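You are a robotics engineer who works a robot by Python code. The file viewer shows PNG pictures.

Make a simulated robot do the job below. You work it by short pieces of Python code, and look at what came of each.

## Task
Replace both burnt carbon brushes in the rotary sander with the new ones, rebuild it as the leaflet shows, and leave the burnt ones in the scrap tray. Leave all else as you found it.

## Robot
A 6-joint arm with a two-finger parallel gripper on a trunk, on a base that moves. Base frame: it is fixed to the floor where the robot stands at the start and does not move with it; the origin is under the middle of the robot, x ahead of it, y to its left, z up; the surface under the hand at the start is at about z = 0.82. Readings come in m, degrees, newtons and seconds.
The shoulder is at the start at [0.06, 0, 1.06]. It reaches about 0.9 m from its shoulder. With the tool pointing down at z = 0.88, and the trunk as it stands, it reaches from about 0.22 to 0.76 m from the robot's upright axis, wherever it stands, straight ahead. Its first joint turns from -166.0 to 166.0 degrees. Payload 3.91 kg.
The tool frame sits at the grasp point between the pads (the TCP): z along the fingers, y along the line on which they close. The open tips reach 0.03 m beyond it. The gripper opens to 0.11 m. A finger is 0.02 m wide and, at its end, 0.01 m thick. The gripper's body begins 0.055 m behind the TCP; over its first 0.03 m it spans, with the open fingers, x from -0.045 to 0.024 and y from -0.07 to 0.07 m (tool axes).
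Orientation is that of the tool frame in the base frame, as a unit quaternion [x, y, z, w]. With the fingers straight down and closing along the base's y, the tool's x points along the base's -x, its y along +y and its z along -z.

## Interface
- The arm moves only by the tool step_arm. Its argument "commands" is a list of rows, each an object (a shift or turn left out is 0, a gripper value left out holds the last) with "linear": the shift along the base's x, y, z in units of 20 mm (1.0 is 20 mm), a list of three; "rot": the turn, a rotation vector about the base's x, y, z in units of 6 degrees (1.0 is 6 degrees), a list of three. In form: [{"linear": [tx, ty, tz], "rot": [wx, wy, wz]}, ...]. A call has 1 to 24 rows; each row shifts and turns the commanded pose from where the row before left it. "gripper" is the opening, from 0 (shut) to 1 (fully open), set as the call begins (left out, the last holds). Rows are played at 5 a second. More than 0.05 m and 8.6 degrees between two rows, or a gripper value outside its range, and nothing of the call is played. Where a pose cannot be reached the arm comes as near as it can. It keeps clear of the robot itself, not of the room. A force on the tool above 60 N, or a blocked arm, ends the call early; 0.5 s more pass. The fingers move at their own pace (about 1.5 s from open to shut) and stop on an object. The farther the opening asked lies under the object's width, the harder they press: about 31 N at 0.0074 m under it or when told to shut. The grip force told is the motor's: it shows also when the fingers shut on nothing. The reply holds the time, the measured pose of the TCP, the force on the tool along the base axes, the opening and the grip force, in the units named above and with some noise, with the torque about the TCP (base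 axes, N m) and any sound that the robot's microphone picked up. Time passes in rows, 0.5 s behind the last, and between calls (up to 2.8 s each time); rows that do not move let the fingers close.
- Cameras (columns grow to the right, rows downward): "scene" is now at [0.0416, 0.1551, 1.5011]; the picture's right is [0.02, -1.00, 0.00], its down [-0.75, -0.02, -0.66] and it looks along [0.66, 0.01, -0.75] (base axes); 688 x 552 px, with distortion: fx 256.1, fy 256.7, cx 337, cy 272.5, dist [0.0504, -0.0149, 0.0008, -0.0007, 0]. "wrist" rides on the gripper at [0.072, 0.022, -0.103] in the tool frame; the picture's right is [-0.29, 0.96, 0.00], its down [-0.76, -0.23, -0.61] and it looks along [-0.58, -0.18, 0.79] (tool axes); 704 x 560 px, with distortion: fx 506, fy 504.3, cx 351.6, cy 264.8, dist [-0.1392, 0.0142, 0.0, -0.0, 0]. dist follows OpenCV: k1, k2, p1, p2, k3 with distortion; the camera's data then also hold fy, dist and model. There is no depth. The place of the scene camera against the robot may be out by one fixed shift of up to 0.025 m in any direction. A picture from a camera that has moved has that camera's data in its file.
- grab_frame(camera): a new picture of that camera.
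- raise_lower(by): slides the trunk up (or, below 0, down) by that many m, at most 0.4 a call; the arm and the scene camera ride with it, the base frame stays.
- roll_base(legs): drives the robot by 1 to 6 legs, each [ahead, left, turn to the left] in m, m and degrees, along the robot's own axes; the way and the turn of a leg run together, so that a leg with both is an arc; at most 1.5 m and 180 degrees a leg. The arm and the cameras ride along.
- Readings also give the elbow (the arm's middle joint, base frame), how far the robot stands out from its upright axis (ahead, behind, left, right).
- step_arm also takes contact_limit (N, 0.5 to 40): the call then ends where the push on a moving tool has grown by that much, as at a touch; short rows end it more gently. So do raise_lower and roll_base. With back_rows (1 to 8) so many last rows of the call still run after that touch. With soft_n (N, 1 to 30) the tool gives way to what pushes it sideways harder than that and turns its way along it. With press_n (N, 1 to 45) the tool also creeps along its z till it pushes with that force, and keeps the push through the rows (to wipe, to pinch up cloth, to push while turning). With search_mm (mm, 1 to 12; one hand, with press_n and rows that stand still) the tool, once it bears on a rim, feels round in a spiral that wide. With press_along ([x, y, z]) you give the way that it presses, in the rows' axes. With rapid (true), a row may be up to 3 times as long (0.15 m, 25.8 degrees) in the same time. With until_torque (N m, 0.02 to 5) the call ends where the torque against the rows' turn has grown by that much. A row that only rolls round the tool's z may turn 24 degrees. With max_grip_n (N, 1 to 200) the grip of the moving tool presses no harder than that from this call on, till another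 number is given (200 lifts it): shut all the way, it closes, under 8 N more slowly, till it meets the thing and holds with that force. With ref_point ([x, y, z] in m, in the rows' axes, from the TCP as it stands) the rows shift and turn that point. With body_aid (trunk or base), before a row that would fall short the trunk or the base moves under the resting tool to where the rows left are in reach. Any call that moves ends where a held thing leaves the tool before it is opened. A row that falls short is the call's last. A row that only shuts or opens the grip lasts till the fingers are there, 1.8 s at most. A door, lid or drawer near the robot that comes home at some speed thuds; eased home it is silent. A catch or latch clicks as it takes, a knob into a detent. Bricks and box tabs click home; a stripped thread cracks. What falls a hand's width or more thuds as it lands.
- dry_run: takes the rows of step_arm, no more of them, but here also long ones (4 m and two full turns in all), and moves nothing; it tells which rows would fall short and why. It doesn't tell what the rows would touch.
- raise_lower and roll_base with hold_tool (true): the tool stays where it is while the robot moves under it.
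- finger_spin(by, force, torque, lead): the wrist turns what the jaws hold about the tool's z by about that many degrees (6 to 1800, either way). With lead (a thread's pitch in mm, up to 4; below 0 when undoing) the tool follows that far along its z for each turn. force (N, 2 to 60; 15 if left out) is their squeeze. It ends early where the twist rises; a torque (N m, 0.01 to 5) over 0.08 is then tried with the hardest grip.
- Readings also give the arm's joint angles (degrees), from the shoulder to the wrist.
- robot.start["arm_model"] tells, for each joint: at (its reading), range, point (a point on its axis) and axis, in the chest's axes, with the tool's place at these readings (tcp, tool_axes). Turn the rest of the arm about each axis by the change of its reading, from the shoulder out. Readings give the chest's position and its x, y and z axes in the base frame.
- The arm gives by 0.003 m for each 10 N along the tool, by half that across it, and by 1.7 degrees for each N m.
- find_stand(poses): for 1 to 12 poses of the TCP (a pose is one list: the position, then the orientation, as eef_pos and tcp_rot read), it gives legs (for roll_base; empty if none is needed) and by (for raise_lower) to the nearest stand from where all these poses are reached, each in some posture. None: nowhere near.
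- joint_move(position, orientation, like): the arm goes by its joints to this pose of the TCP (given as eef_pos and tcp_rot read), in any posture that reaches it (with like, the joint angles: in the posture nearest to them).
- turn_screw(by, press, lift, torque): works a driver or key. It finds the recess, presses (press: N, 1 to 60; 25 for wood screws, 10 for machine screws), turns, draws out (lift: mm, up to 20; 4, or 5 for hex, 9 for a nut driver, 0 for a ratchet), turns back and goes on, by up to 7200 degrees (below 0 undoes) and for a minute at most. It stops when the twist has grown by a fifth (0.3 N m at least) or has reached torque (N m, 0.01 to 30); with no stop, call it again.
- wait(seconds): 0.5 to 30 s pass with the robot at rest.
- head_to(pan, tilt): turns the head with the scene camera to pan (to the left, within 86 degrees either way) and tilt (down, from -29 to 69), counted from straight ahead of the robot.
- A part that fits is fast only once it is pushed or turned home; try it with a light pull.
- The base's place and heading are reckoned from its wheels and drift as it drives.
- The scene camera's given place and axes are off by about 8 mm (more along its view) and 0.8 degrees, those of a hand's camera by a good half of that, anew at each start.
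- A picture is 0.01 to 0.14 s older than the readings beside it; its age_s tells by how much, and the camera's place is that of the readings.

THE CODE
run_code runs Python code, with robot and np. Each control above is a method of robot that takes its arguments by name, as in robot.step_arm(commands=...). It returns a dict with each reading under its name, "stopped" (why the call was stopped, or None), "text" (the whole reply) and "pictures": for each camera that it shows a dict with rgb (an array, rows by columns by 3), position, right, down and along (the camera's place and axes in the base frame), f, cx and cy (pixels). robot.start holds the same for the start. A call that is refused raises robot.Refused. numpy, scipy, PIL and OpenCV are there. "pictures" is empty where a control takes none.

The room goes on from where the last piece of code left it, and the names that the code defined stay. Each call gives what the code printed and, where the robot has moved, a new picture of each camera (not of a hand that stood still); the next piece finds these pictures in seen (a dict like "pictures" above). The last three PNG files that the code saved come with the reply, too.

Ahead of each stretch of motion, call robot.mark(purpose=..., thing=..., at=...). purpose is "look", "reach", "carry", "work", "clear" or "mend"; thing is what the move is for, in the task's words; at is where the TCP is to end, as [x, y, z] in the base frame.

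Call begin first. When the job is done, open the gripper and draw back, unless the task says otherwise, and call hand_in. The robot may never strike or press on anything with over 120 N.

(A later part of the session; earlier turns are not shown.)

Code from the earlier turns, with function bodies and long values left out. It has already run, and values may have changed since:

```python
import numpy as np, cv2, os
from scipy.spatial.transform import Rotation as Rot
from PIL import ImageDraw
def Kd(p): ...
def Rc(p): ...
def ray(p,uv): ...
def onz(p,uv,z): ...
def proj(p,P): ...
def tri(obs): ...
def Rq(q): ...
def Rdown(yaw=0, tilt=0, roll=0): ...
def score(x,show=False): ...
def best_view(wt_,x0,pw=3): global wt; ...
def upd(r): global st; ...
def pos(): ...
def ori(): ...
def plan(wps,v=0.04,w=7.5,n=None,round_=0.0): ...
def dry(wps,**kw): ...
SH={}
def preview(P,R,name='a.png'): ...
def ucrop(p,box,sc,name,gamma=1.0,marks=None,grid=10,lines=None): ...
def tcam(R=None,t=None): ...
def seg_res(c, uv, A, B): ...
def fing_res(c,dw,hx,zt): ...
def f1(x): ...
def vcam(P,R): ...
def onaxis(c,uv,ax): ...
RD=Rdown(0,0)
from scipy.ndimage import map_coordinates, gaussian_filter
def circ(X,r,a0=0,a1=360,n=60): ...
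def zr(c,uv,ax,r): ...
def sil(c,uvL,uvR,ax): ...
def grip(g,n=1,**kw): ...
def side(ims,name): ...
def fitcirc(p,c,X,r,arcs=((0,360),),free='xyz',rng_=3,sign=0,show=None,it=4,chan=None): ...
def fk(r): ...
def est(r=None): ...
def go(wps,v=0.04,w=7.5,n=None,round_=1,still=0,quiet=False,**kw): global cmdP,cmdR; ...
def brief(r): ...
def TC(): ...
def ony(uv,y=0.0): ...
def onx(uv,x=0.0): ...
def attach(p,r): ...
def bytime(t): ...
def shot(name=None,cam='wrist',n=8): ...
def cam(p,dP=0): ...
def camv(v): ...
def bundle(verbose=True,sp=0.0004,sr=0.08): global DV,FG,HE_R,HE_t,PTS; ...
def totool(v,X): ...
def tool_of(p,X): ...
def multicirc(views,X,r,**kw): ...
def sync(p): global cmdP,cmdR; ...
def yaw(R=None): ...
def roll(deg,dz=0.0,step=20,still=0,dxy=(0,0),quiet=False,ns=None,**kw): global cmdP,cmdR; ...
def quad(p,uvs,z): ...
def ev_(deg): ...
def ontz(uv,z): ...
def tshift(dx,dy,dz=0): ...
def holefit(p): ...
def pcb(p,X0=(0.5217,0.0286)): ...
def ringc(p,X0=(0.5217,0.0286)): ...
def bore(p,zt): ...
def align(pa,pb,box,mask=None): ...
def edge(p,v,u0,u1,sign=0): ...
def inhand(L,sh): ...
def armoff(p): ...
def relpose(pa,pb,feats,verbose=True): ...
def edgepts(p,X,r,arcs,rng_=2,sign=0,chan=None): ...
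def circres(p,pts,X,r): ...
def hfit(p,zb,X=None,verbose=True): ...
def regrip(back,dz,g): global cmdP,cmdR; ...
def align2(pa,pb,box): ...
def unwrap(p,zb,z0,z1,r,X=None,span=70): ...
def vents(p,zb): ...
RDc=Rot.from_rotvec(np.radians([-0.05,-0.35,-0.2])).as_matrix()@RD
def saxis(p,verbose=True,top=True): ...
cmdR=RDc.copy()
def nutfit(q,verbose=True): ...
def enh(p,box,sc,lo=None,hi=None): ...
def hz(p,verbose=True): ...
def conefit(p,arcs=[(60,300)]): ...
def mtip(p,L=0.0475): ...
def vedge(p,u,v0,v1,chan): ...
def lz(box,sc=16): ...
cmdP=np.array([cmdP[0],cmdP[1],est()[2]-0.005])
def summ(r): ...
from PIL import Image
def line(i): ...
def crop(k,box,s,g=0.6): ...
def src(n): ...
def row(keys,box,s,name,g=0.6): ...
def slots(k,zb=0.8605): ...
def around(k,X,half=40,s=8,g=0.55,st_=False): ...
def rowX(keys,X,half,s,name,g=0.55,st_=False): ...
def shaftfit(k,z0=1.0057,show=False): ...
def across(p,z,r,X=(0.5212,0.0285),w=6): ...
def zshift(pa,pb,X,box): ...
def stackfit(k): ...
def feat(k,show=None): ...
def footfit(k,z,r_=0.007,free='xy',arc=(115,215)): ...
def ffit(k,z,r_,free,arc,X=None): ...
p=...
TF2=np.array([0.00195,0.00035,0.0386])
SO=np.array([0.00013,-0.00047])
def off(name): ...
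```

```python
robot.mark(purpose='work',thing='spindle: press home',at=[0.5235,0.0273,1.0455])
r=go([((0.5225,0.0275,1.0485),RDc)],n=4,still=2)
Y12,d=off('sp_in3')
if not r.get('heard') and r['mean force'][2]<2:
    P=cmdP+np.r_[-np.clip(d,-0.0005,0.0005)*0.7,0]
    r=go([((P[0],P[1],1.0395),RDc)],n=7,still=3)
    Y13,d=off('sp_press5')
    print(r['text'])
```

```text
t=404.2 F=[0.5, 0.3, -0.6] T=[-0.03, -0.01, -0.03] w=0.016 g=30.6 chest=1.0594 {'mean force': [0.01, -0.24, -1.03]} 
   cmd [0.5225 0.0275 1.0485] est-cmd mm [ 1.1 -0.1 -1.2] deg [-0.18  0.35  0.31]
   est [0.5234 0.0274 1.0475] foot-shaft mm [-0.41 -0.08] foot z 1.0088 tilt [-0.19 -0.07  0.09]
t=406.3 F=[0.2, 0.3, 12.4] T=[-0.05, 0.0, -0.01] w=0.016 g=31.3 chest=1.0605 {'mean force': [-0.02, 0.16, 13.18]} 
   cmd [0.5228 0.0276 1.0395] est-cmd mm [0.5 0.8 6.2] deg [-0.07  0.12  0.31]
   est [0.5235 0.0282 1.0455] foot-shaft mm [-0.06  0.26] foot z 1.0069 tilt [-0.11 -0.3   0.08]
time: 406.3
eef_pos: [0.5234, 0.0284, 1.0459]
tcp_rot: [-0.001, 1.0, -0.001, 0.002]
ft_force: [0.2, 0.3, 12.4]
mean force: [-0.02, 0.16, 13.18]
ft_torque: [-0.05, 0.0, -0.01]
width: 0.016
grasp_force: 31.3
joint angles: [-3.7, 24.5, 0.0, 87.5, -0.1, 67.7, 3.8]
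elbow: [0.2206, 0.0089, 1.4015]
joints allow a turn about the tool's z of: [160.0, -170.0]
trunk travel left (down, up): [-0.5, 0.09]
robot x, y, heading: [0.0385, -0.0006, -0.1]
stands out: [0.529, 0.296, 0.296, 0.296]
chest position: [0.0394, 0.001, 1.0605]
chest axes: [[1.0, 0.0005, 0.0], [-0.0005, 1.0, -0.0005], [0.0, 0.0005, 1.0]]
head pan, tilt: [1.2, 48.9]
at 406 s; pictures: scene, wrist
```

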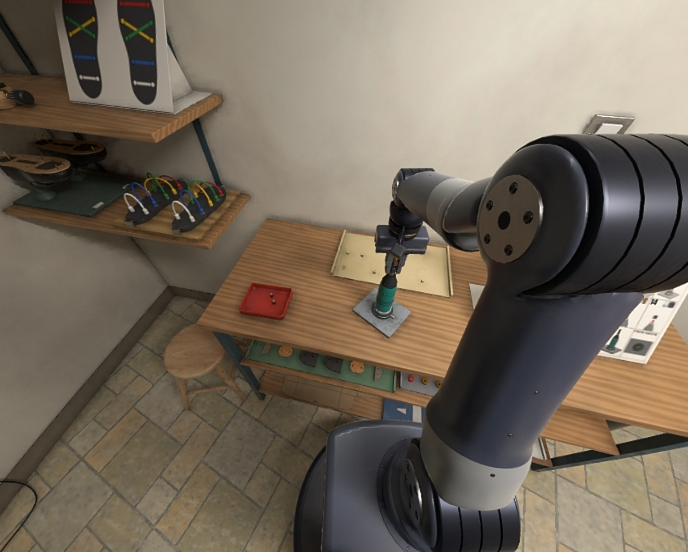

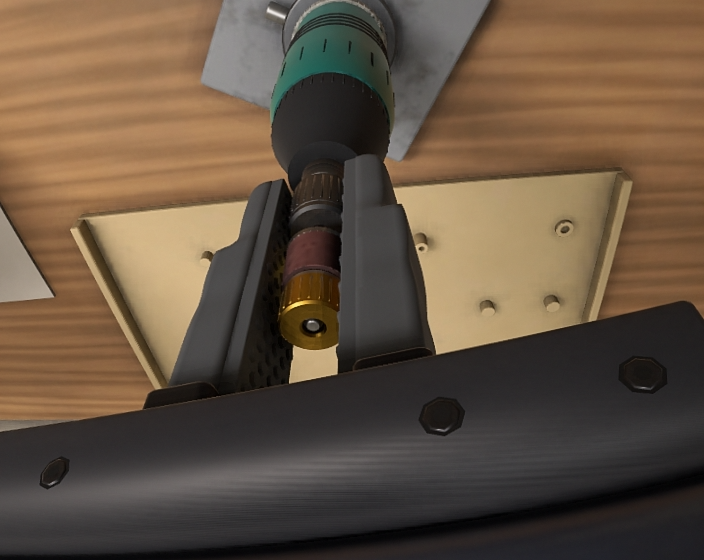

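```python
x,y=cmdP[:2]; z=1.0372
r=go([((x,y,z),RDc),((x,y-0.0018,z),RDc),((x,y+0.0018,z),RDc),((x,y,z),RDc)],v=0.0012,round_=0,still=2)
Y14,d=off('sp_press6')
print(r.get('heard'),align(Y13,Y14,(300,312,325,338)))
```

```text
t=408.6 F=[0.6, -0.3, 16.1] T=[0.0, 0.01, 0.02] w=0.016 g=30.7 chest=1.0605 {'mean force': [0.04, -0.39, 17.53]} 
   cmd [0.5228 0.0276 1.0372] est-cmd mm [1.1 1.1 8.2] deg [0.05 0.12 0.31]
   est [0.5236 0.0285 1.0451] foot-shaft mm [-0.05  0.6 ] foot z 1.0065 tilt [-0.02 -0.33  0.08]
None (array([-0.96,  2.45]), np.float64(0.98))
at 409 s; pictures: scene, wrist
```

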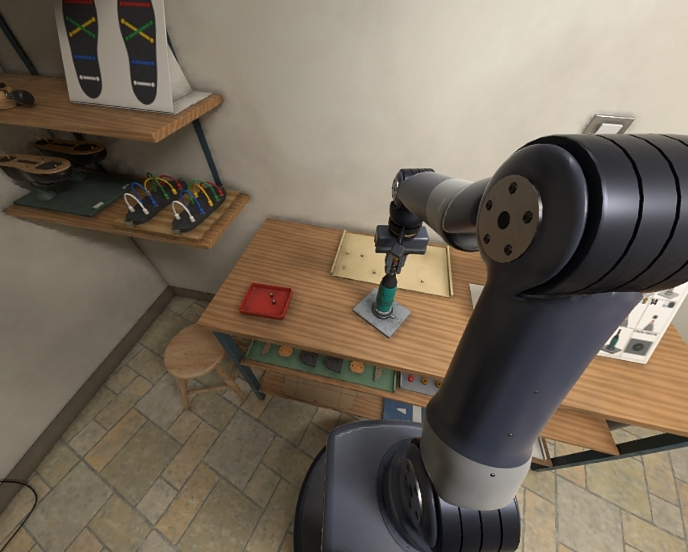

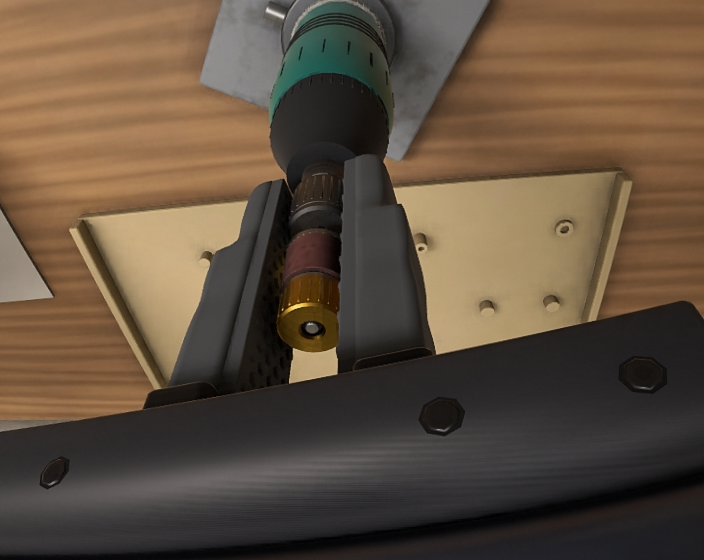

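```python
robot.mark(purpose='work',thing='spindle: press home with the fingertips',at=[0.5225,0.0274,1.098])
r=go([((0.5228,0.0272,1.0440),RDc)],n=2,still=1)
r=grip(0.25)
Y15=shot('sp_rel4'); stackfit('sp_rel4')
r=go([((0.5224,0.0274,1.090),RDc),((0.5220,0.0274,1.104),RDc)],v=0.013)
Y16=shot('top_hov2'); feat('top_hov2')
r=grip(0.0)
r=go([((0.5220,0.0274,1.098),RDc),((0.5220,0.0274,1.083),RDc)],v=0.003,round_=0,still=3)
Y17=shot('top_press2'); print(r['text'])
```

```text
t=409.3 F=[0.0, -0.1, 3.5] T=[0.02, 0.01, 0.02] w=0.016 g=30.6 chest=1.0602  
   cmd [0.5228 0.0272 1.044 ] est-cmd mm [0.3 0.7 1.6] deg [-0.18  0.35  0.2 ]
t=410.5 F=[-0.2, -0.6, -0.1] T=[0.03, 0.0, -0.03] w=0.0274 g=0.0 chest=1.0592 {'mean force': [-0.09, 0.0, -0.14]} 
sp_rel4       yaw    0.0 cone [521.77  27.85] | jun [ 0.11 -0.1 ] | foot al 0.63 ac -0.22 (tan 0.55, res 0.1) | cnut al -0.20 ac -0.30 (tan 0.70, res 0.3) | brass al -0.18 ac -0.41 (tan 1.03, res 0.3)
t=412.2 F=[0.5, -0.2, 0.5] T=[-0.01, 0.01, -0.01] w=0.0274 g=0.0 chest=1.0592  
   cmd [0.522  0.0274 1.104 ] est-cmd mm [ 1.4 -0.4 -0.3] deg [-0.18  0.46  0.2 ]
top_hov2 0 jun 0.13 -0.21 (tan 0.32 r 20.30 res 0.1) | pin 0.18 -0.45 (tan 0.56 r 1.34 res 0.2) | brassfar 0.27 -0.41 (tan 0.56 r 7.20 res 0.1) | sleeve_bot -0.05 -0.30 (tan 0.48 r 7.60 res 0.1) | brass_bot 0.41 -0.31 (tan 0.53 r 7.20 res 0.1)
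t=412.9 F=[-0.6, -0.9, 0.4] T=[0.0, 0.02, -0.02] w=0.0002 g=23.4 chest=1.0592 {'mean force': [-0.02, 0.24, -0.07]} 
t=415.4 F=[-1.2, 0.4, 35.4] T=[0.03, 0.04, -0.01] w=0.0002 g=23.6 chest=1.0603 {'mean force': [-1.01, 0.32, 34.74]} 
   cmd [0.522  0.0274 1.083 ] est-cmd mm [-0.5 -0.2 15.4] deg [ 0.05 -0.68  0.2 ]
time: 415.4
eef_pos: [0.5209, 0.0282, 1.0991]
tcp_rot: [0.0, 1.0, 0.0, 0.009]
ft_force: [-1.2, 0.4, 35.4]
mean force: [-1.01, 0.32, 34.74]
ft_torque: [0.03, 0.04, -0.01]
width: 0.0002
grasp_force: 23.6
joint angles: [-3.7, 20.9, 0.0, 82.8, -0.1, 75.4, 3.8]
elbow: [0.2011, 0.0079, 1.4104]
joints allow a turn about the tool's z of: [160.0, -170.0]
trunk travel left (down, up): [-0.5, 0.09]
robot x, y, heading: [0.0385, -0.0006, -0.1]
stands out: [0.526, 0.296, 0.296, 0.296]
chest position: [0.0386, -0.0006, 1.0603]
chest axes: [[1.0, 0.0005, 0.0011], [-0.0005, 1.0, -0.0005], [-0.0011, 0.0005, 1.0]]
head pan, tilt: [1.2, 48.9]
at 415 s; pictures: scene, wrist
```

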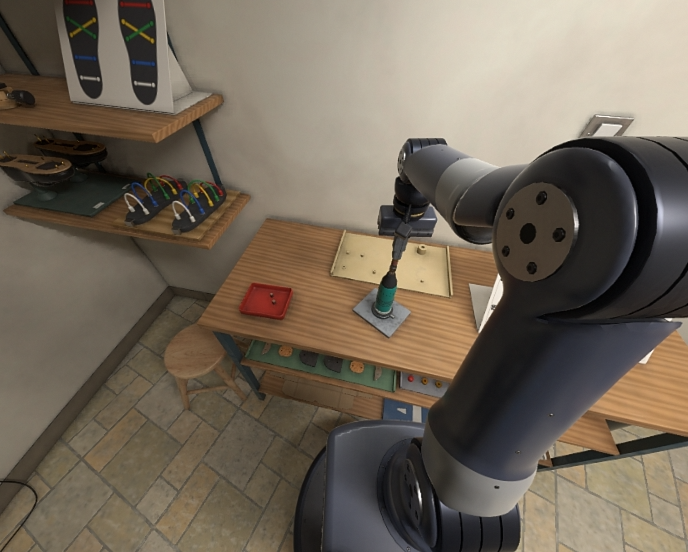

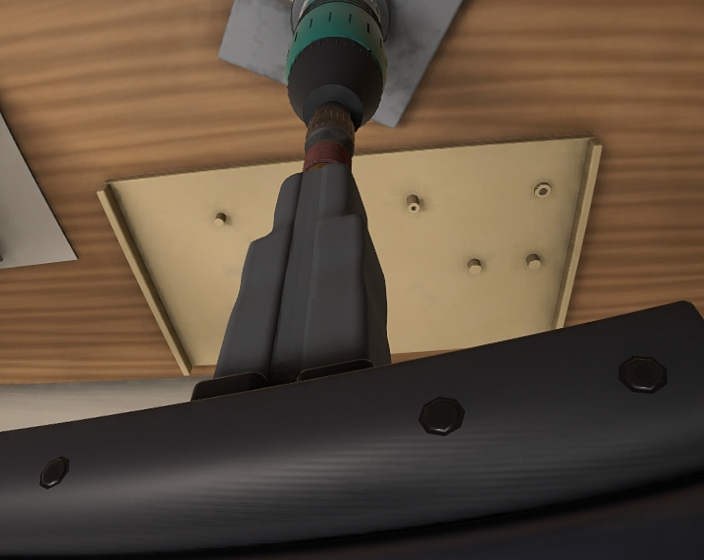

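```python
r=go([((0.5224,0.0272,1.0778),RDc)],n=3,still=2)
print(r.get('heard'))
robot.mark(purpose='clear',thing='brass nut on the mandrel',at=[0.5224,0.0274,1.105])
r=go([((0.5222,0.0274,1.105),RDc)],v=0.012,still=1)
Y18=shot('top_unl2'); stackfit('top_unl2')
```

```text
t=416.5 F=[-2.0, 0.2, 45.7] T=[0.04, 0.17, 0.02] w=0.0002 g=23.9 chest=1.0597 {'mean force': [-2.39, 0.76, 46.24]} 
   cmd [0.5224 0.0272 1.0778] est-cmd mm [ 0.3  0.9 19.8] deg [ 0.05 -0.68  0.2 ]
None
t=417.8 F=[0.1, -0.3, -0.1] T=[0.03, 0.01, -0.04] w=0.0002 g=23.5 chest=1.0592  
   cmd [0.5222 0.0274 1.105 ] est-cmd mm [ 0.7  0.3 -0.5] deg [-0.18  0.12  0.2 ]
top_unl2      yaw   -0.0 cone [521.74  28.34] | jun [ 0.16 -0.22] | foot al 0.90 ac -0.14 (tan 0.38, res 0.0) | cnut al -0.84 ac -0.03 (tan 0.45, res 0.4) | brass al 0.16 ac 0.13 (tan 0.57, res 0.5)
at 418 s; pictures: scene, wrist
```

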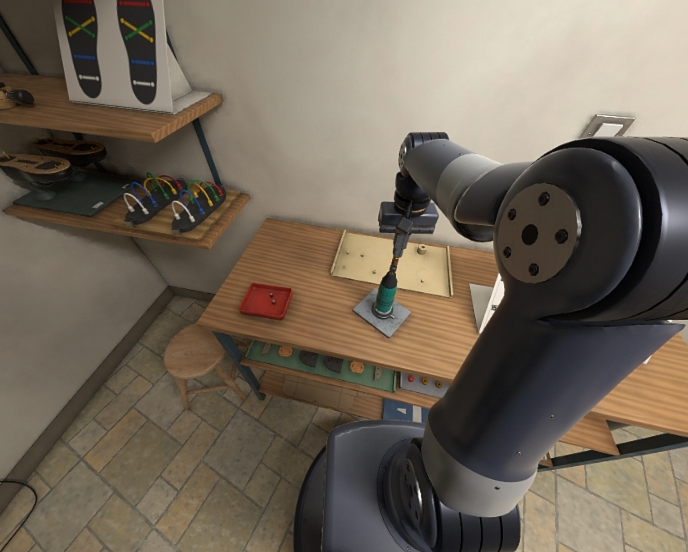

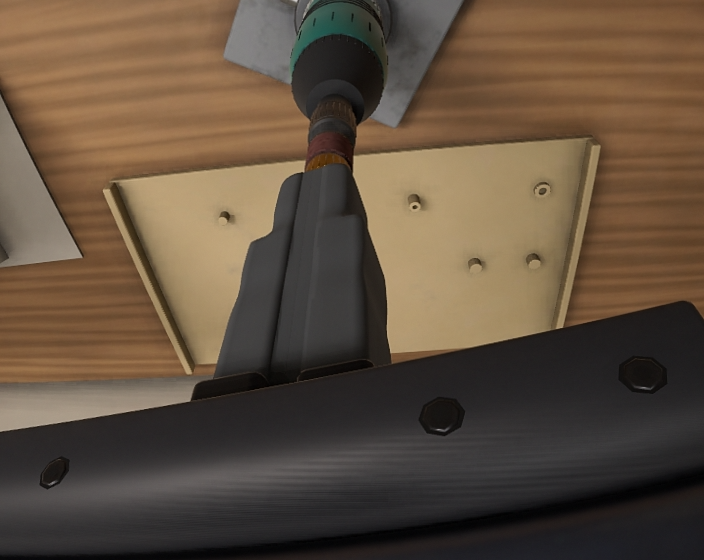

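```python
def padview(p,y,name,xr=(-0.02,0.022),zr=(-0.02,0.04),res=0.00005):
    c=cam(p); xs=np.arange(*xr,res); zs=np.arange(*zr,res); Xx,Zz=np.meshgrid(xs,zs)
    Pt=np.stack([Xx,np.full_like(Xx,y),Zz],-1).reshape(-1,3); W=p['estP']+Pt@p['estR'].T
    uv=proj(c,W).reshape(*Xx.shape,2)
    a=np.stack([map_coordinates(p['f32'][...,k],[uv[...,1],uv[...,0]],order=3) for k in range(3)],-1)
    im=Image.fromarray((255*np.clip(a/255,0,1)**0.55).astype(np.uint8)); d=ImageDraw.Draw(im)
    for x in np.arange(-20,22,5): d.line([(x/1e3-xr[0])/res,0,(x/1e3-xr[0])/res,12],fill=(255,255,0)); d.text(((x/1e3-xr[0])/res+2,12),str(x),fill=(255,255,0))
    for z in np.arange(-20,40,5): d.line([0,(z/1e3-zr[0])/res,12,(z/1e3-zr[0])/res],fill=(255,255,0)); d.text((14,(z/1e3-zr[0])/res-5),str(z),fill=(255,255,0))
    if name: im.save(name)
    return im
for k in ['leafA','in1','h_pre']: print(k,SH[k]['width'])
side([padview(SH['in1'],0.0003-SH['in1']['width']/2,None),padview(SH['h_pre'],0.0003-SH['h_pre']['width']/2,None)],'a.png')
print(np.degrees(Rot.from_matrix(RDc@RD.T).as_rotvec()))
```

```text
leafA 0.1101
in1 0.1101
h_pre 0.0701
[-0.05 -0.35 -0.2 ]
at 418 s; pictures: a.png
```

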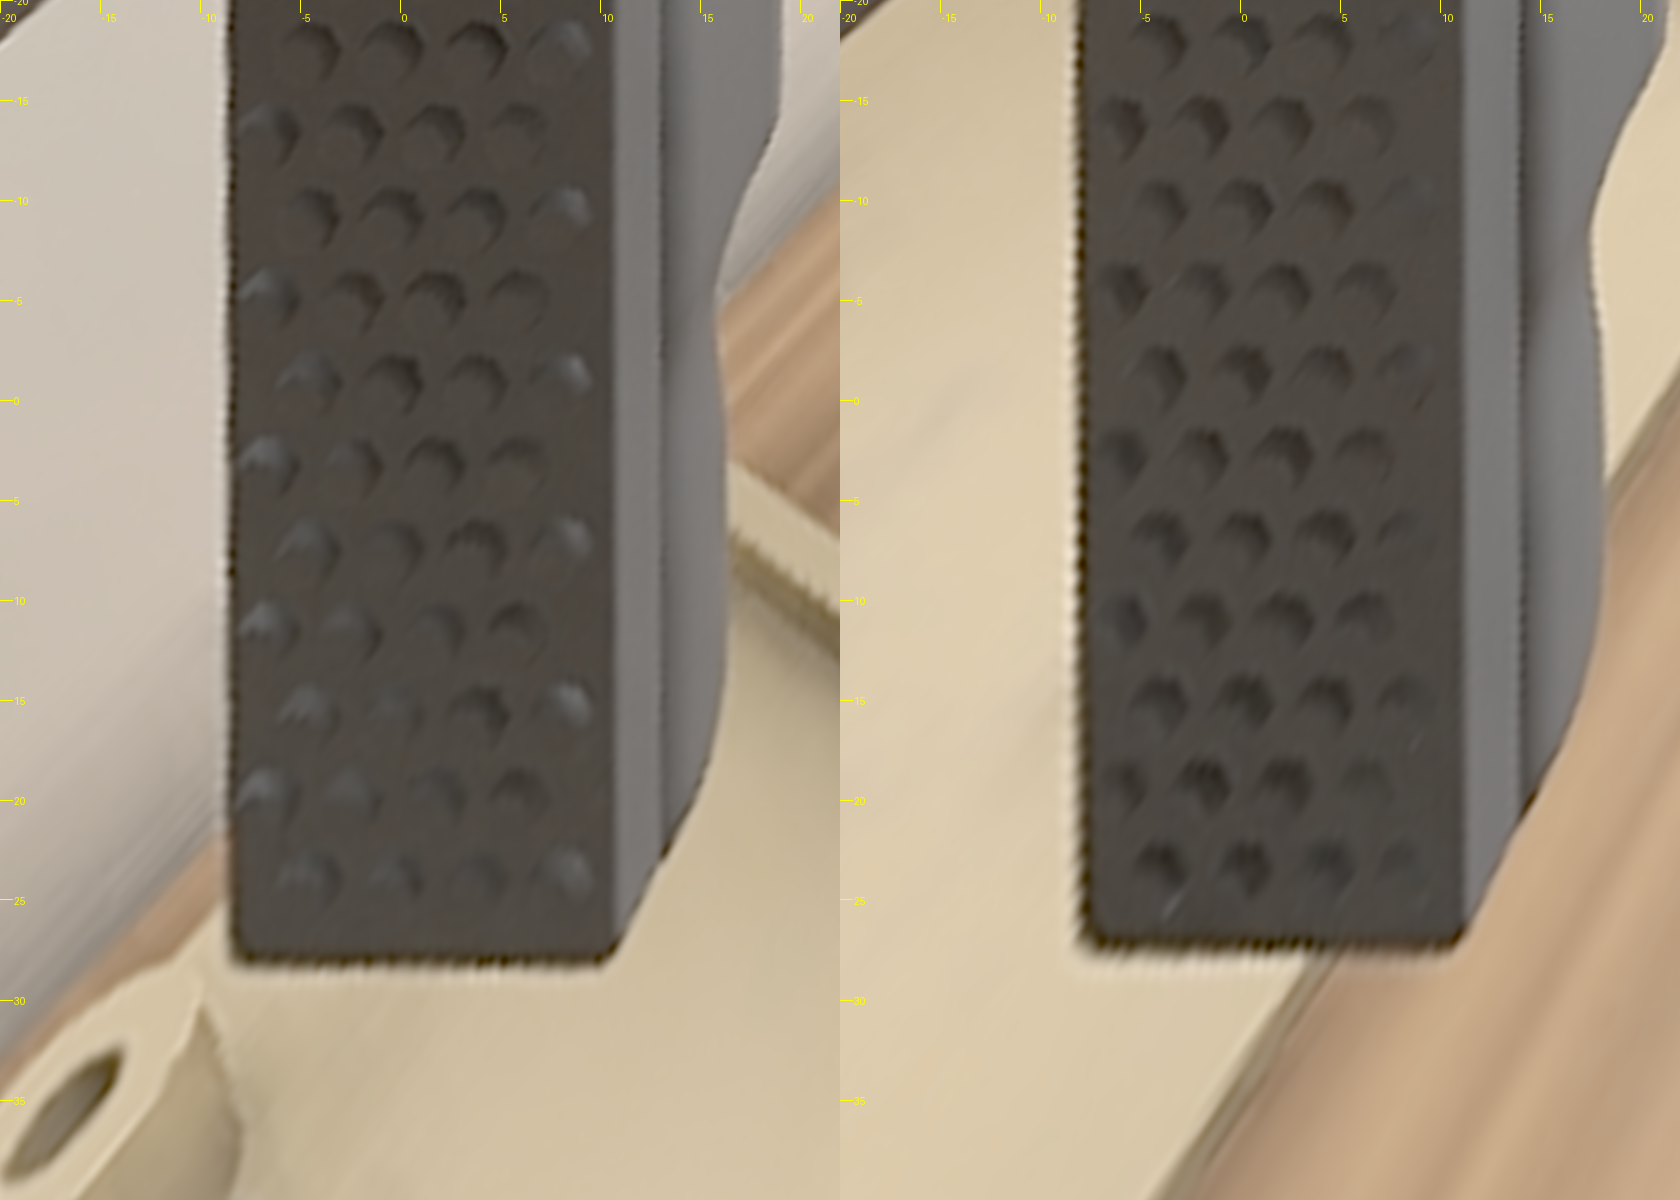

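```python
RT=Rdown(0,33); UT=np.array([-0.0089,0.0003,0.0297])
Utg=np.array([0.5206,0.0280,1.0119]); PT=Utg-RT@UT; zt=RT[:,2]
print(PT,zt)
wps=[((0.514,0.0277,1.092),Rdown(0,10)),(PT-zt*0.02+[0,0,0.006],Rdown(0,29)),(PT-zt*0.005,RT)]
print(dry(wps,v=0.012,w=4,round_=1))
rows,_,_=plan(wps,0.012,4,None,1)
P=cmdP.copy();R=cmdR.copy()
for rw in rows:
    P=P+np.array(rw['linear'])*0.02; R=Rot.from_rotvec(np.radians(np.array(rw['rot'])*6)).as_matrix()@R
    print((P+R@UT).round(4),(P+R@np.array([-0.045,0,-0.055])).round(4))
# nut's lower edge in the free pictures
for k in ['sp_rel4','cn3_at','g1']:
    p=SH[k]; c=cam(p); X=conefit(p,[(100,240)])[0]
    f=fitcirc(p,c,np.r_[X,1.0185],0.0082,[(135,195)],'z',rng_=3); print(k,f)
```

```text
[0.497  0.0277 1.032 ] [ 0.5446  0.     -0.8387]
every row is in reach
[0.5309 0.0277 1.0734] [0.5636 0.0274 1.1595]
[0.5297 0.0279 1.069 ] [0.5564 0.0276 1.1571]
[0.5278 0.028  1.0641] [0.5484 0.0277 1.1538]
[0.524  0.028  1.0586] [0.538  0.0277 1.1496]
[0.5183 0.028  1.0527] [0.5255 0.0277 1.1445]
[0.5127 0.028  1.0463] [0.5131 0.0277 1.1383]
[0.5088 0.028  1.0392] [0.5033 0.0277 1.1311]
[0.5087 0.028  1.0312] [0.4982 0.0277 1.1227]
[0.514  0.028  1.0214] [0.4997 0.0277 1.1124]
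[0.5179 0.028  1.0161] [0.502  0.0277 1.1068]
sp_rel4 (array([0.5218, 0.0279, 1.0196, 0.0082]), 0.18214771814855904, 13)
cn3_at (array([0.5214, 0.0279, 1.0195, 0.0082]), 0.1252548784201692, 12)
g1 (array([0.5207, 0.0277, 1.0187, 0.0082]), 0.11218264533151207, 5)
at 418 s; pictures: scene, wrist
```

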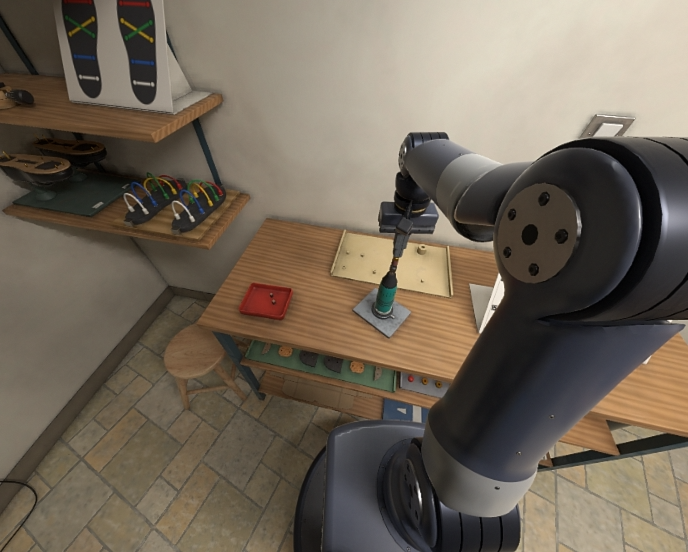

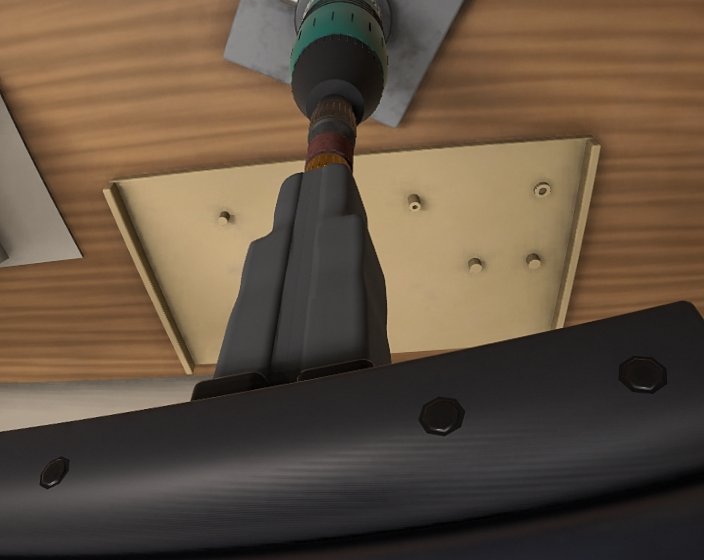

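```python
robot.mark(purpose='mend',thing='spindle: grip its own foot under the collet nut',at=PT.tolist())
r=grip(0.24)
wps=[((0.514,0.0277,1.092),Rdown(0,10)),(PT-zt*0.02+[0,0,0.006],Rdown(0,29)),(PT-zt*0.004,RT)]
r=go(wps,v=0.012,w=4,still=2)
Z1=shot('ft_pre'); c=cam(Z1); X=np.array([0.5218,0.028])
L=[proj(c,circ([*X,z],r_)) for z,r_ in [(1.0057,.0116),(1.0069,.007),(1.0185,.0083),(1.036,.0083)]]
for s in (-1,1):
    L.append(proj(c,np.array([Z1['estP']+Z1['estR']@np.array([x_,0.0003+s*Z1['width']/2,0.0297]) for x_ in np.linspace(-0.0089,0.0111,40)])))
ucrop(Z1,(250,120,400,290),7,'a.png',0.55,lines=L)
```

```text
t=418.7 F=[0.5, 0.7, -0.4] T=[-0.02, 0.01, 0.0] w=0.026 g=0.0 chest=1.0593 {'mean force': [-0.32, -0.14, -0.1]} 
t=421.3 F=[0.9, -0.3, 0.0] T=[-0.03, 0.03, 0.05] w=0.026 g=0.1 chest=1.0593 {'mean force': [0.07, -0.18, -0.37]} 
   cmd [0.4948 0.0277 1.0353] est-cmd mm [-0.2  1.5  0. ] deg [-0.22  0.12 -0.07]
at 421 s; pictures: scene, wrist, a.png
```

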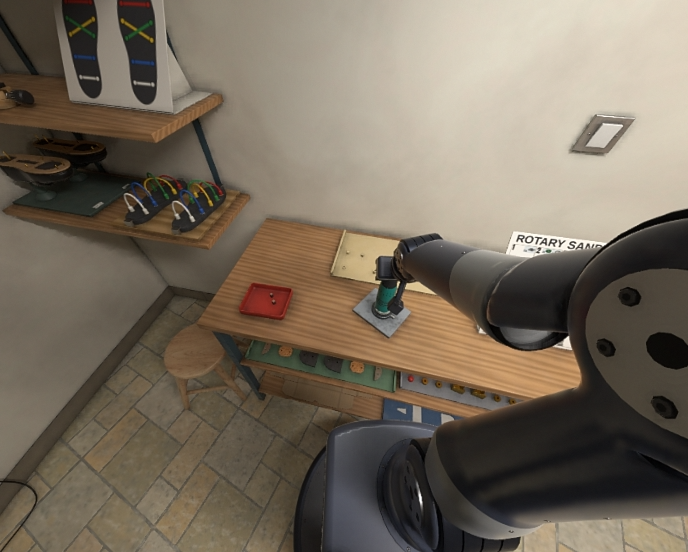

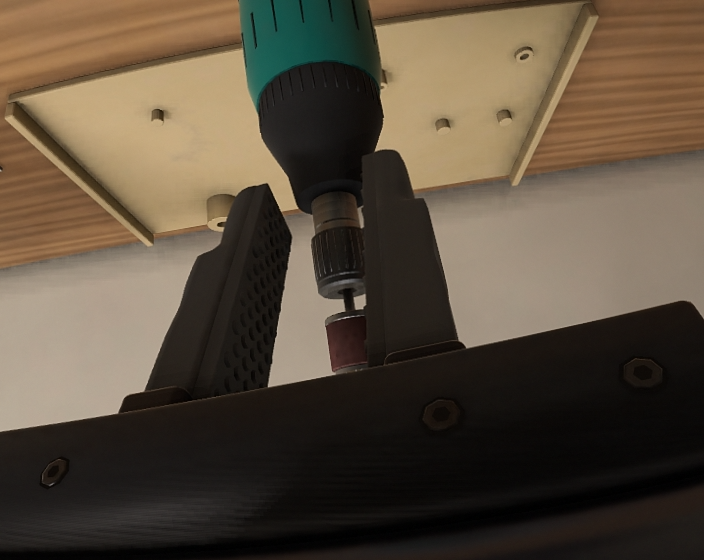

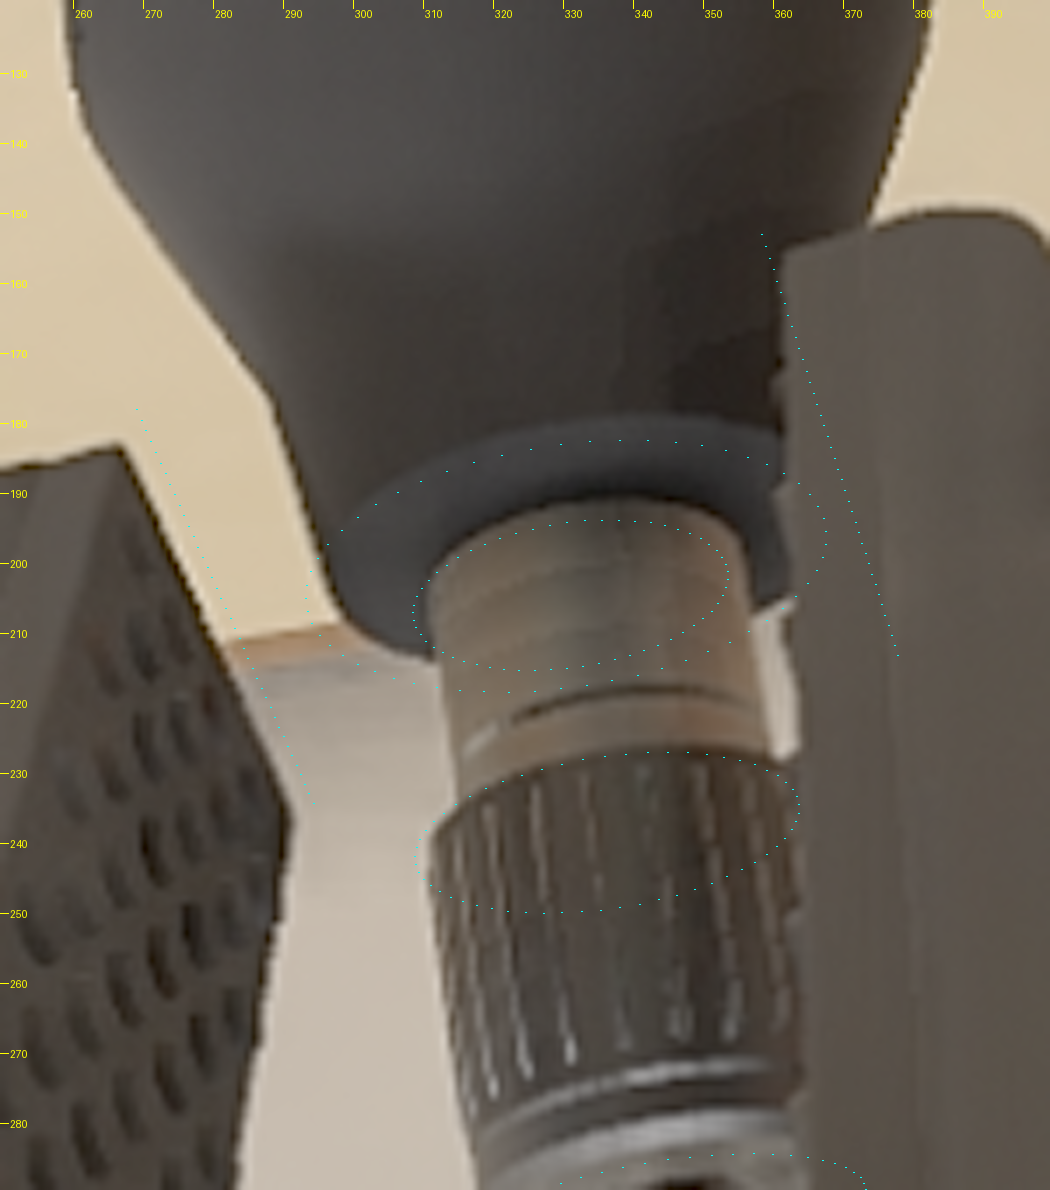

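```python
def sidefit(p,show='a.png'):
    c=cam(p)
    f=fitcirc(p,c,(0.5218,0.0288,1.0047),0.01162,[(140,300)],'yz',rng_=4)
    f=fitcirc(p,c,f[0][:3],0.01162,[(140,325)],'yz',rng_=2); C=f[0][:3]; print('cone',(C*1e3).round(2),f[1:])
    f3=fitcirc(p,c,C,0.01162,[(140,325)],'xyz',rng_=2); print('cone xyz',(f3[0]*1e3).round(2),f3[1:])
    g=fitcirc(p,c,C+[0,0,0.0012],0.007,[(100,250)],'yz',rng_=2.5,chan=[-1,-1,-1]); print('foot',((g[0][:3]-C)*1e3).round(2),g[1:])
    h=fitcirc(p,c,np.r_[g[0][:2],C[2]+0.0138],0.0082,[(125,240)],'z',rng_=3,chan=[1,1,1]); print('nut',((h[0][:3]-C)*1e3).round(2),h[1:])
    U=p['estP']+p['estR']@UT; print('U-axis',((U-np.r_[g[0][:2],C[2]])*1e3).round(2))
    L=[proj(c,circ(C,.01162)),proj(c,circ(g[0][:3],.007)),proj(c,circ(h[0][:3],.0082))]
    ucrop(p,(270,150,390,270),8,show,0.5,lines=L); return C,g[0][:3],U
C,Fo,U=sidefit(Z1)
from scipy.optimize import brentq
# finger corners in the tool frame, as seen
cT=cam(Z1)
for uv,y in [((267,183),-1),((291.5,236),-1),((361,155.5),1)]:
    o,d=ray(cT,uv); o=Z1['estR'].T@(o-Z1['estP']); d=Z1['estR'].T@d
    for rec in (0,0.0005,0.001):
        t=(0.0003+y*(Z1['width']/2+rec)-o[1])/d[1]; print(uv,rec,((o+t*d)*1e3).round(1),end='  ')
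    print()
```

```text
cone [ 521.8    28.94 1004.79] (0.09617779554469796, 43)
cone xyz [ 520.86   29.24 1005.33   11.62] (0.09755327257527452, 44)
foot [ 0.   -0.15  1.38] (0.0949940458217869, 38)
nut [ 0.   -0.15 13.38] (0.1024071066243851, 29)
U-axis [-3.57  0.42 10.42]
(267, 183) 0 [ 11.4 -12.7  26.4]  (267, 183) 0.0005 [ 10.7 -13.2  27.8]  (267, 183) 0.001 [ 10.  -13.7  29.3]  
(291.5, 236) 0 [ -7.4 -12.7  26.7]  (291.5, 236) 0.0005 [ -8.3 -13.2  28.1]  (291.5, 236) 0.001 [ -9.2 -13.7  29.6]  
(361, 155.5) 0 [ 8.5 13.3 33.5]  (361, 155.5) 0.0005 [10.3 13.8 29.5]  (361, 155.5) 0.001 [12.2 14.3 25.4]
at 421 s; pictures: a.png
```

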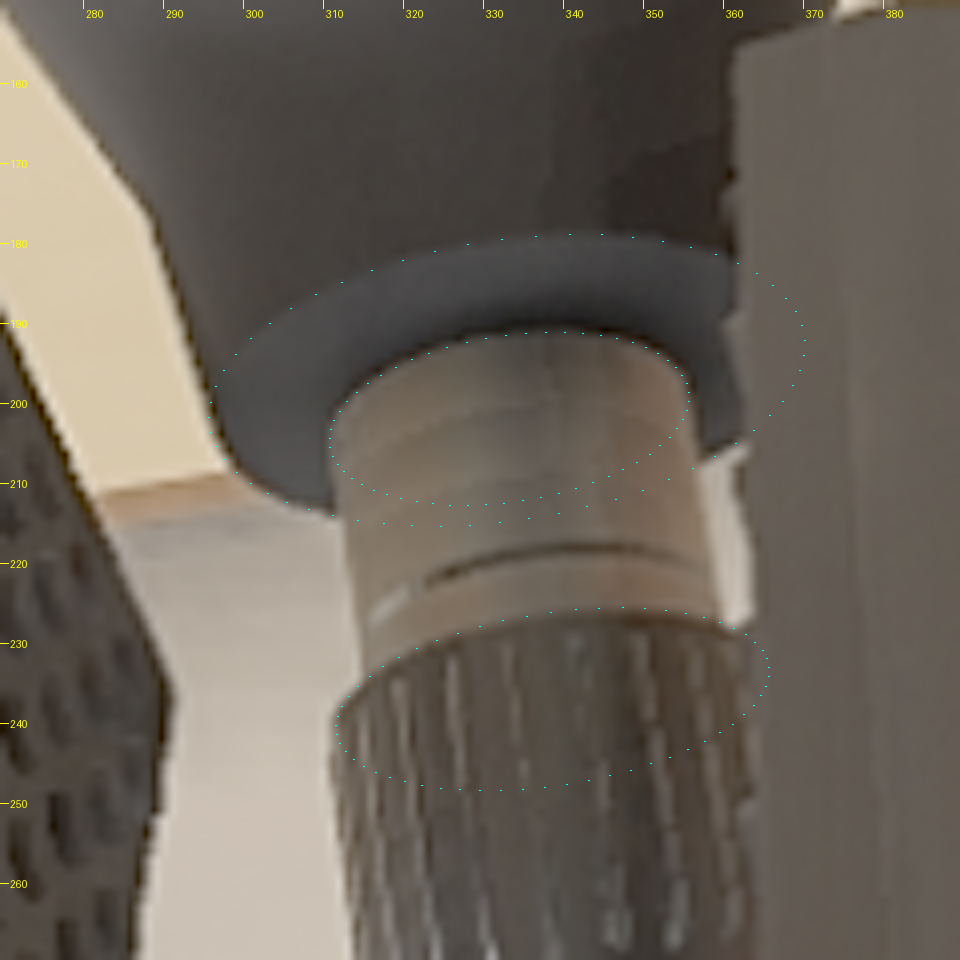

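```python
r=go([(cmdP+[0.0022,-0.0004,-0.0038],RT)],n=2,still=2)
Z2=shot('ft_at'); C,Fo,U=sidefit(Z2)
```

```text
t=422.3 F=[0.6, -0.9, 0.3] T=[-0.02, 0.02, 0.03] w=0.026 g=0.1 chest=1.0593 {'mean force': [-0.33, 0.12, 0.1]} 
   cmd [0.497  0.0273 1.0315] est-cmd mm [-0.1  0.7  0. ] deg [-0.22  0.12 -0.07]
cone [ 521.8    28.23 1004.52] (0.10337194692676005, 43)
cone xyz [ 519.94   28.82 1005.56   11.62] (0.10272803590055612, 44)
foot [ 0.   -0.06  1.4 ] (0.10422369156739275, 38)
nut [ 0.   -0.06 13.41] (0.10606518680079055, 29)
U-axis [-1.5  -0.05  7.18]
at 422 s; pictures: scene, wrist, a.png
```

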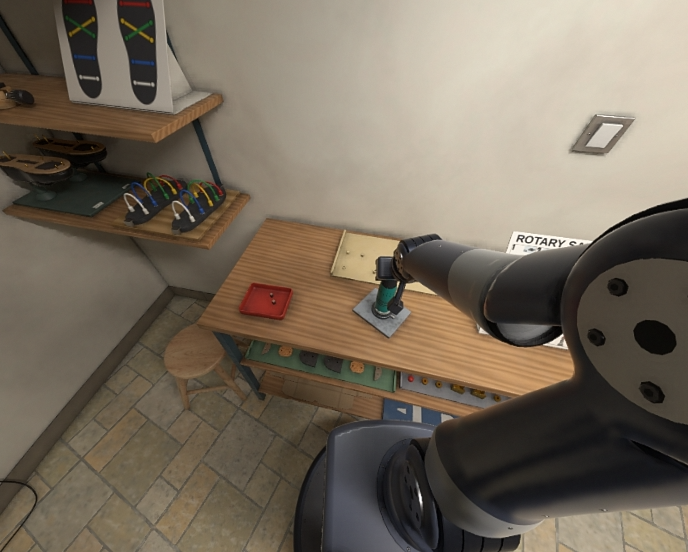

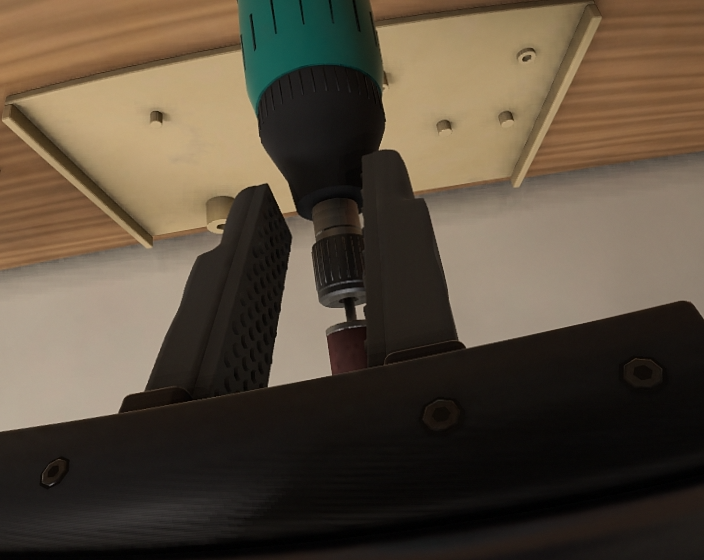

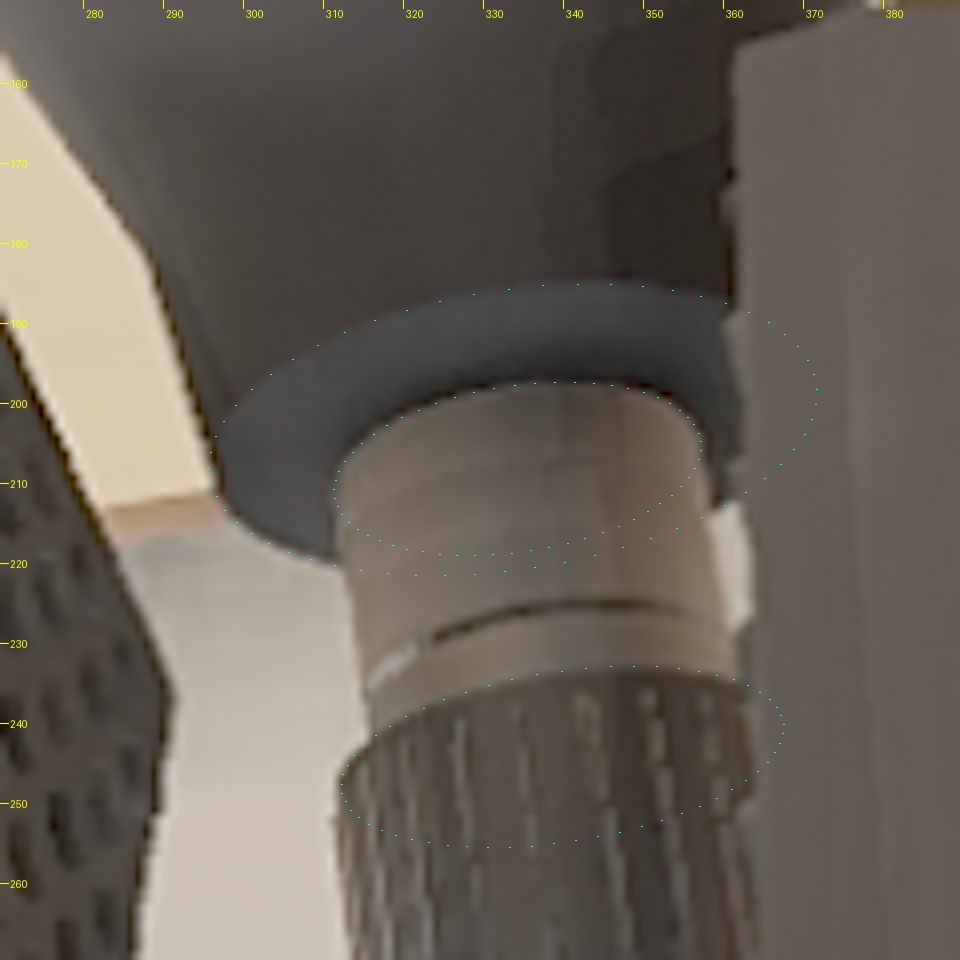

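```python
r=grip(0.0,3)
Z3=shot('ft_g'); print(Z3['estP'],Z2['estP'])
for nm,box in dict(cone=(300,182,335,200),jun=(265,62,370,110),nut=(315,240,340,295)).items(): print(nm,align(Z2,Z3,box))
side([ucrop(p,(270,150,390,320),6,None,0.5) for p in (Z2,Z3)],'a.png')
```

```text
t=423.5 F=[-0.5, 0.7, 0.5] T=[0.0, -0.02, -0.02] w=0.0107 g=31.0 chest=1.0593 {'mean force': [-0.2, -0.28, 0.34]} 
[0.4963 0.0278 1.0315] [0.4967 0.0279 1.0318]
cone (array([-10.51,   6.46]), np.float64(0.5))
jun (array([-0.36,  1.49]), np.float64(0.96))
nut (array([4.49, 9.73]), np.float64(0.53))
at 424 s; pictures: scene, wrist, a.png
```

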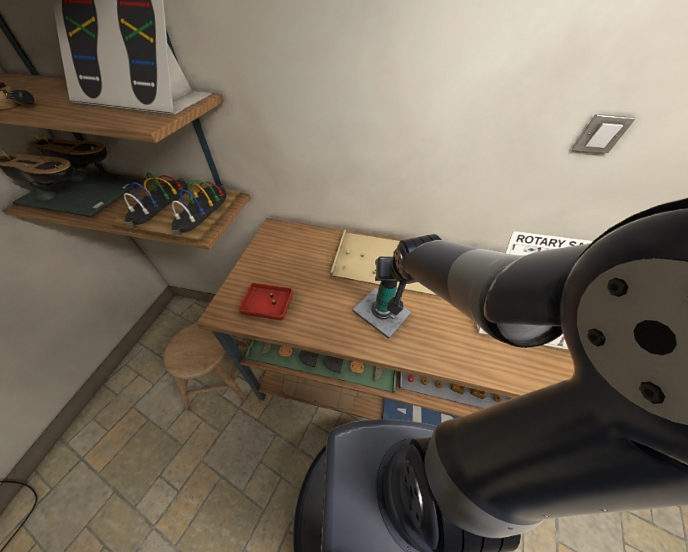

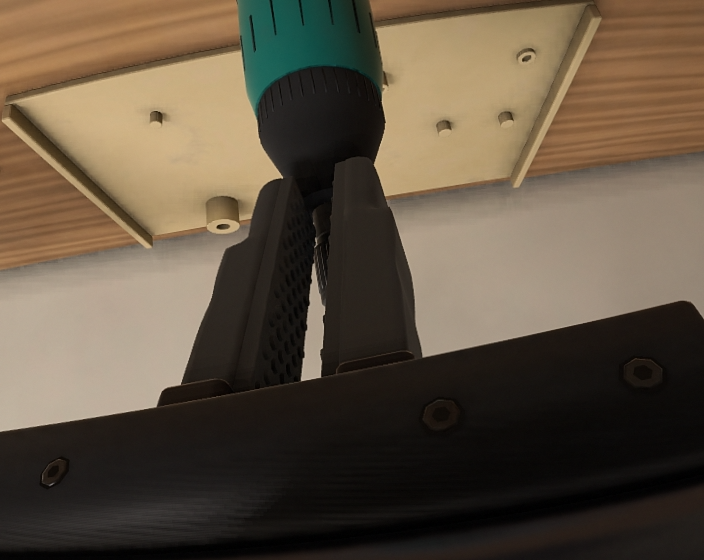

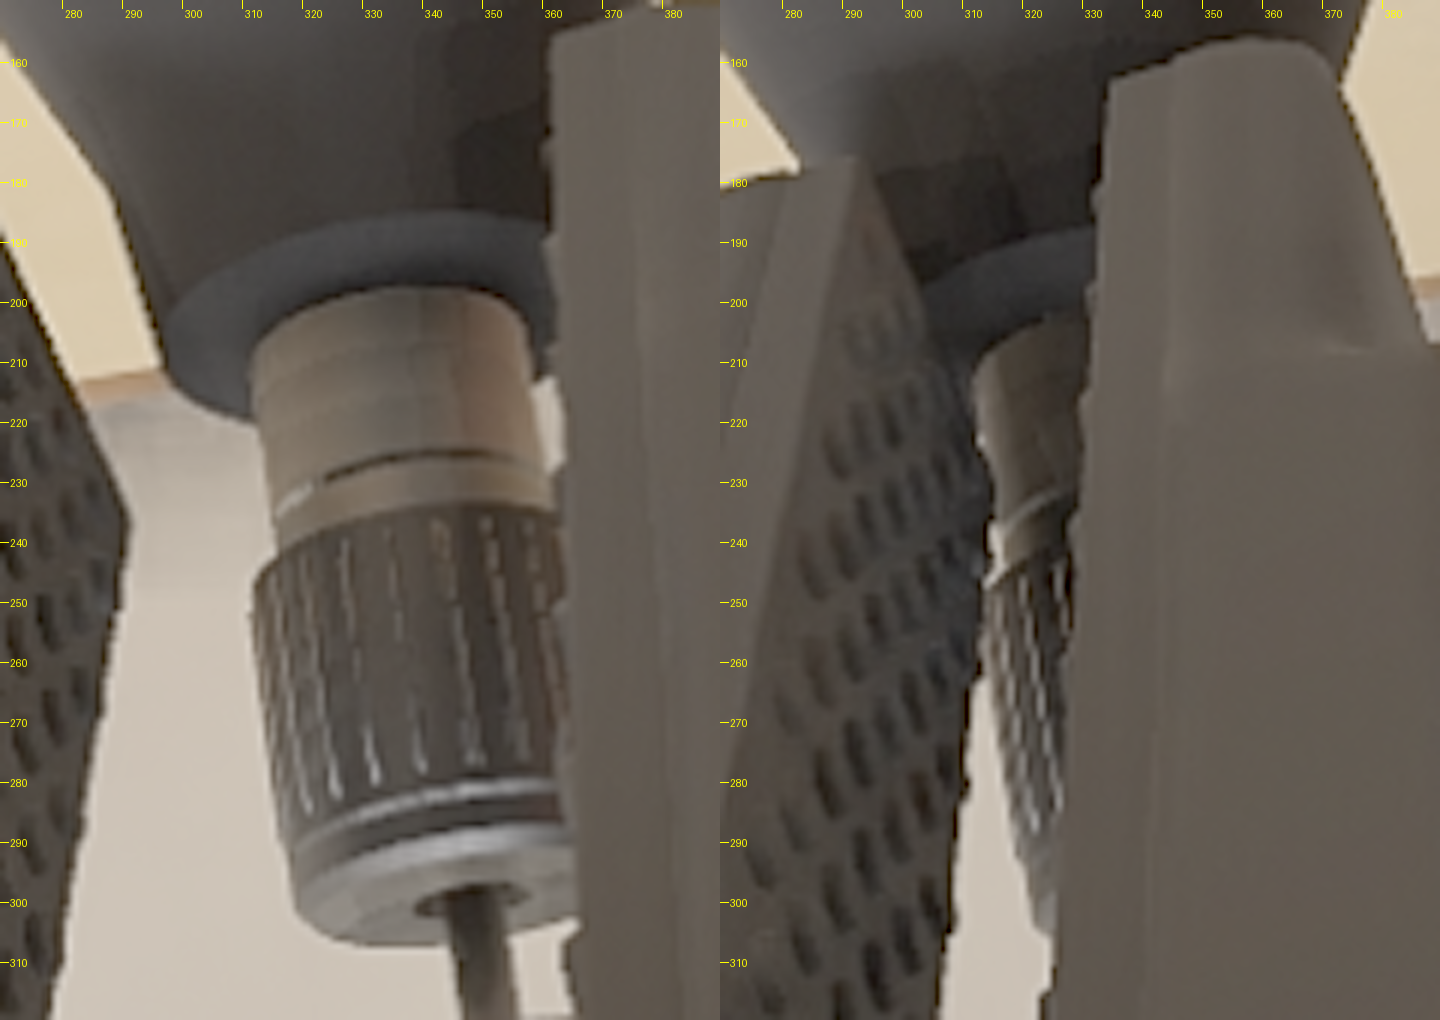

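```python
robot.mark(purpose='work',thing='spindle: press home by its own foot',at=[0.497,0.0277,1.0305])
r=go([(cmdP+[0.0005,0,-0.0055],RT)],n=5,still=3)
Z4=shot('ft_p'); print(Z4['estP'],r.get('heard'))
for nm,box in dict(jun=(265,62,370,110),nut=(316,244,327,290)).items(): print(nm,align(Z3,Z4,box))
side([ucrop(p,(280,160,360,320),7,None,0.45) for p in (Z3,Z4)],'a.png')
```

```text
t=425.2 F=[-2.2, -0.5, 12.1] T=[0.02, -0.25, 0.04] w=0.0105 g=31.3 chest=1.0596 {'mean force': [-2.18, -0.02, 11.97], 'heard': 'snap'} 
   cmd [0.4975 0.0273 1.026 ] est-cmd mm [-1.   0.9  5.3] deg [-0.25 -0.72  0.04]
[0.4964 0.0281 1.0312] snap
jun (array([-1.53, -0.88]), np.float64(0.95))
nut (array([-0.01,  1.51]), np.float64(0.97))
at 425 s; pictures: scene, wrist, a.png
```

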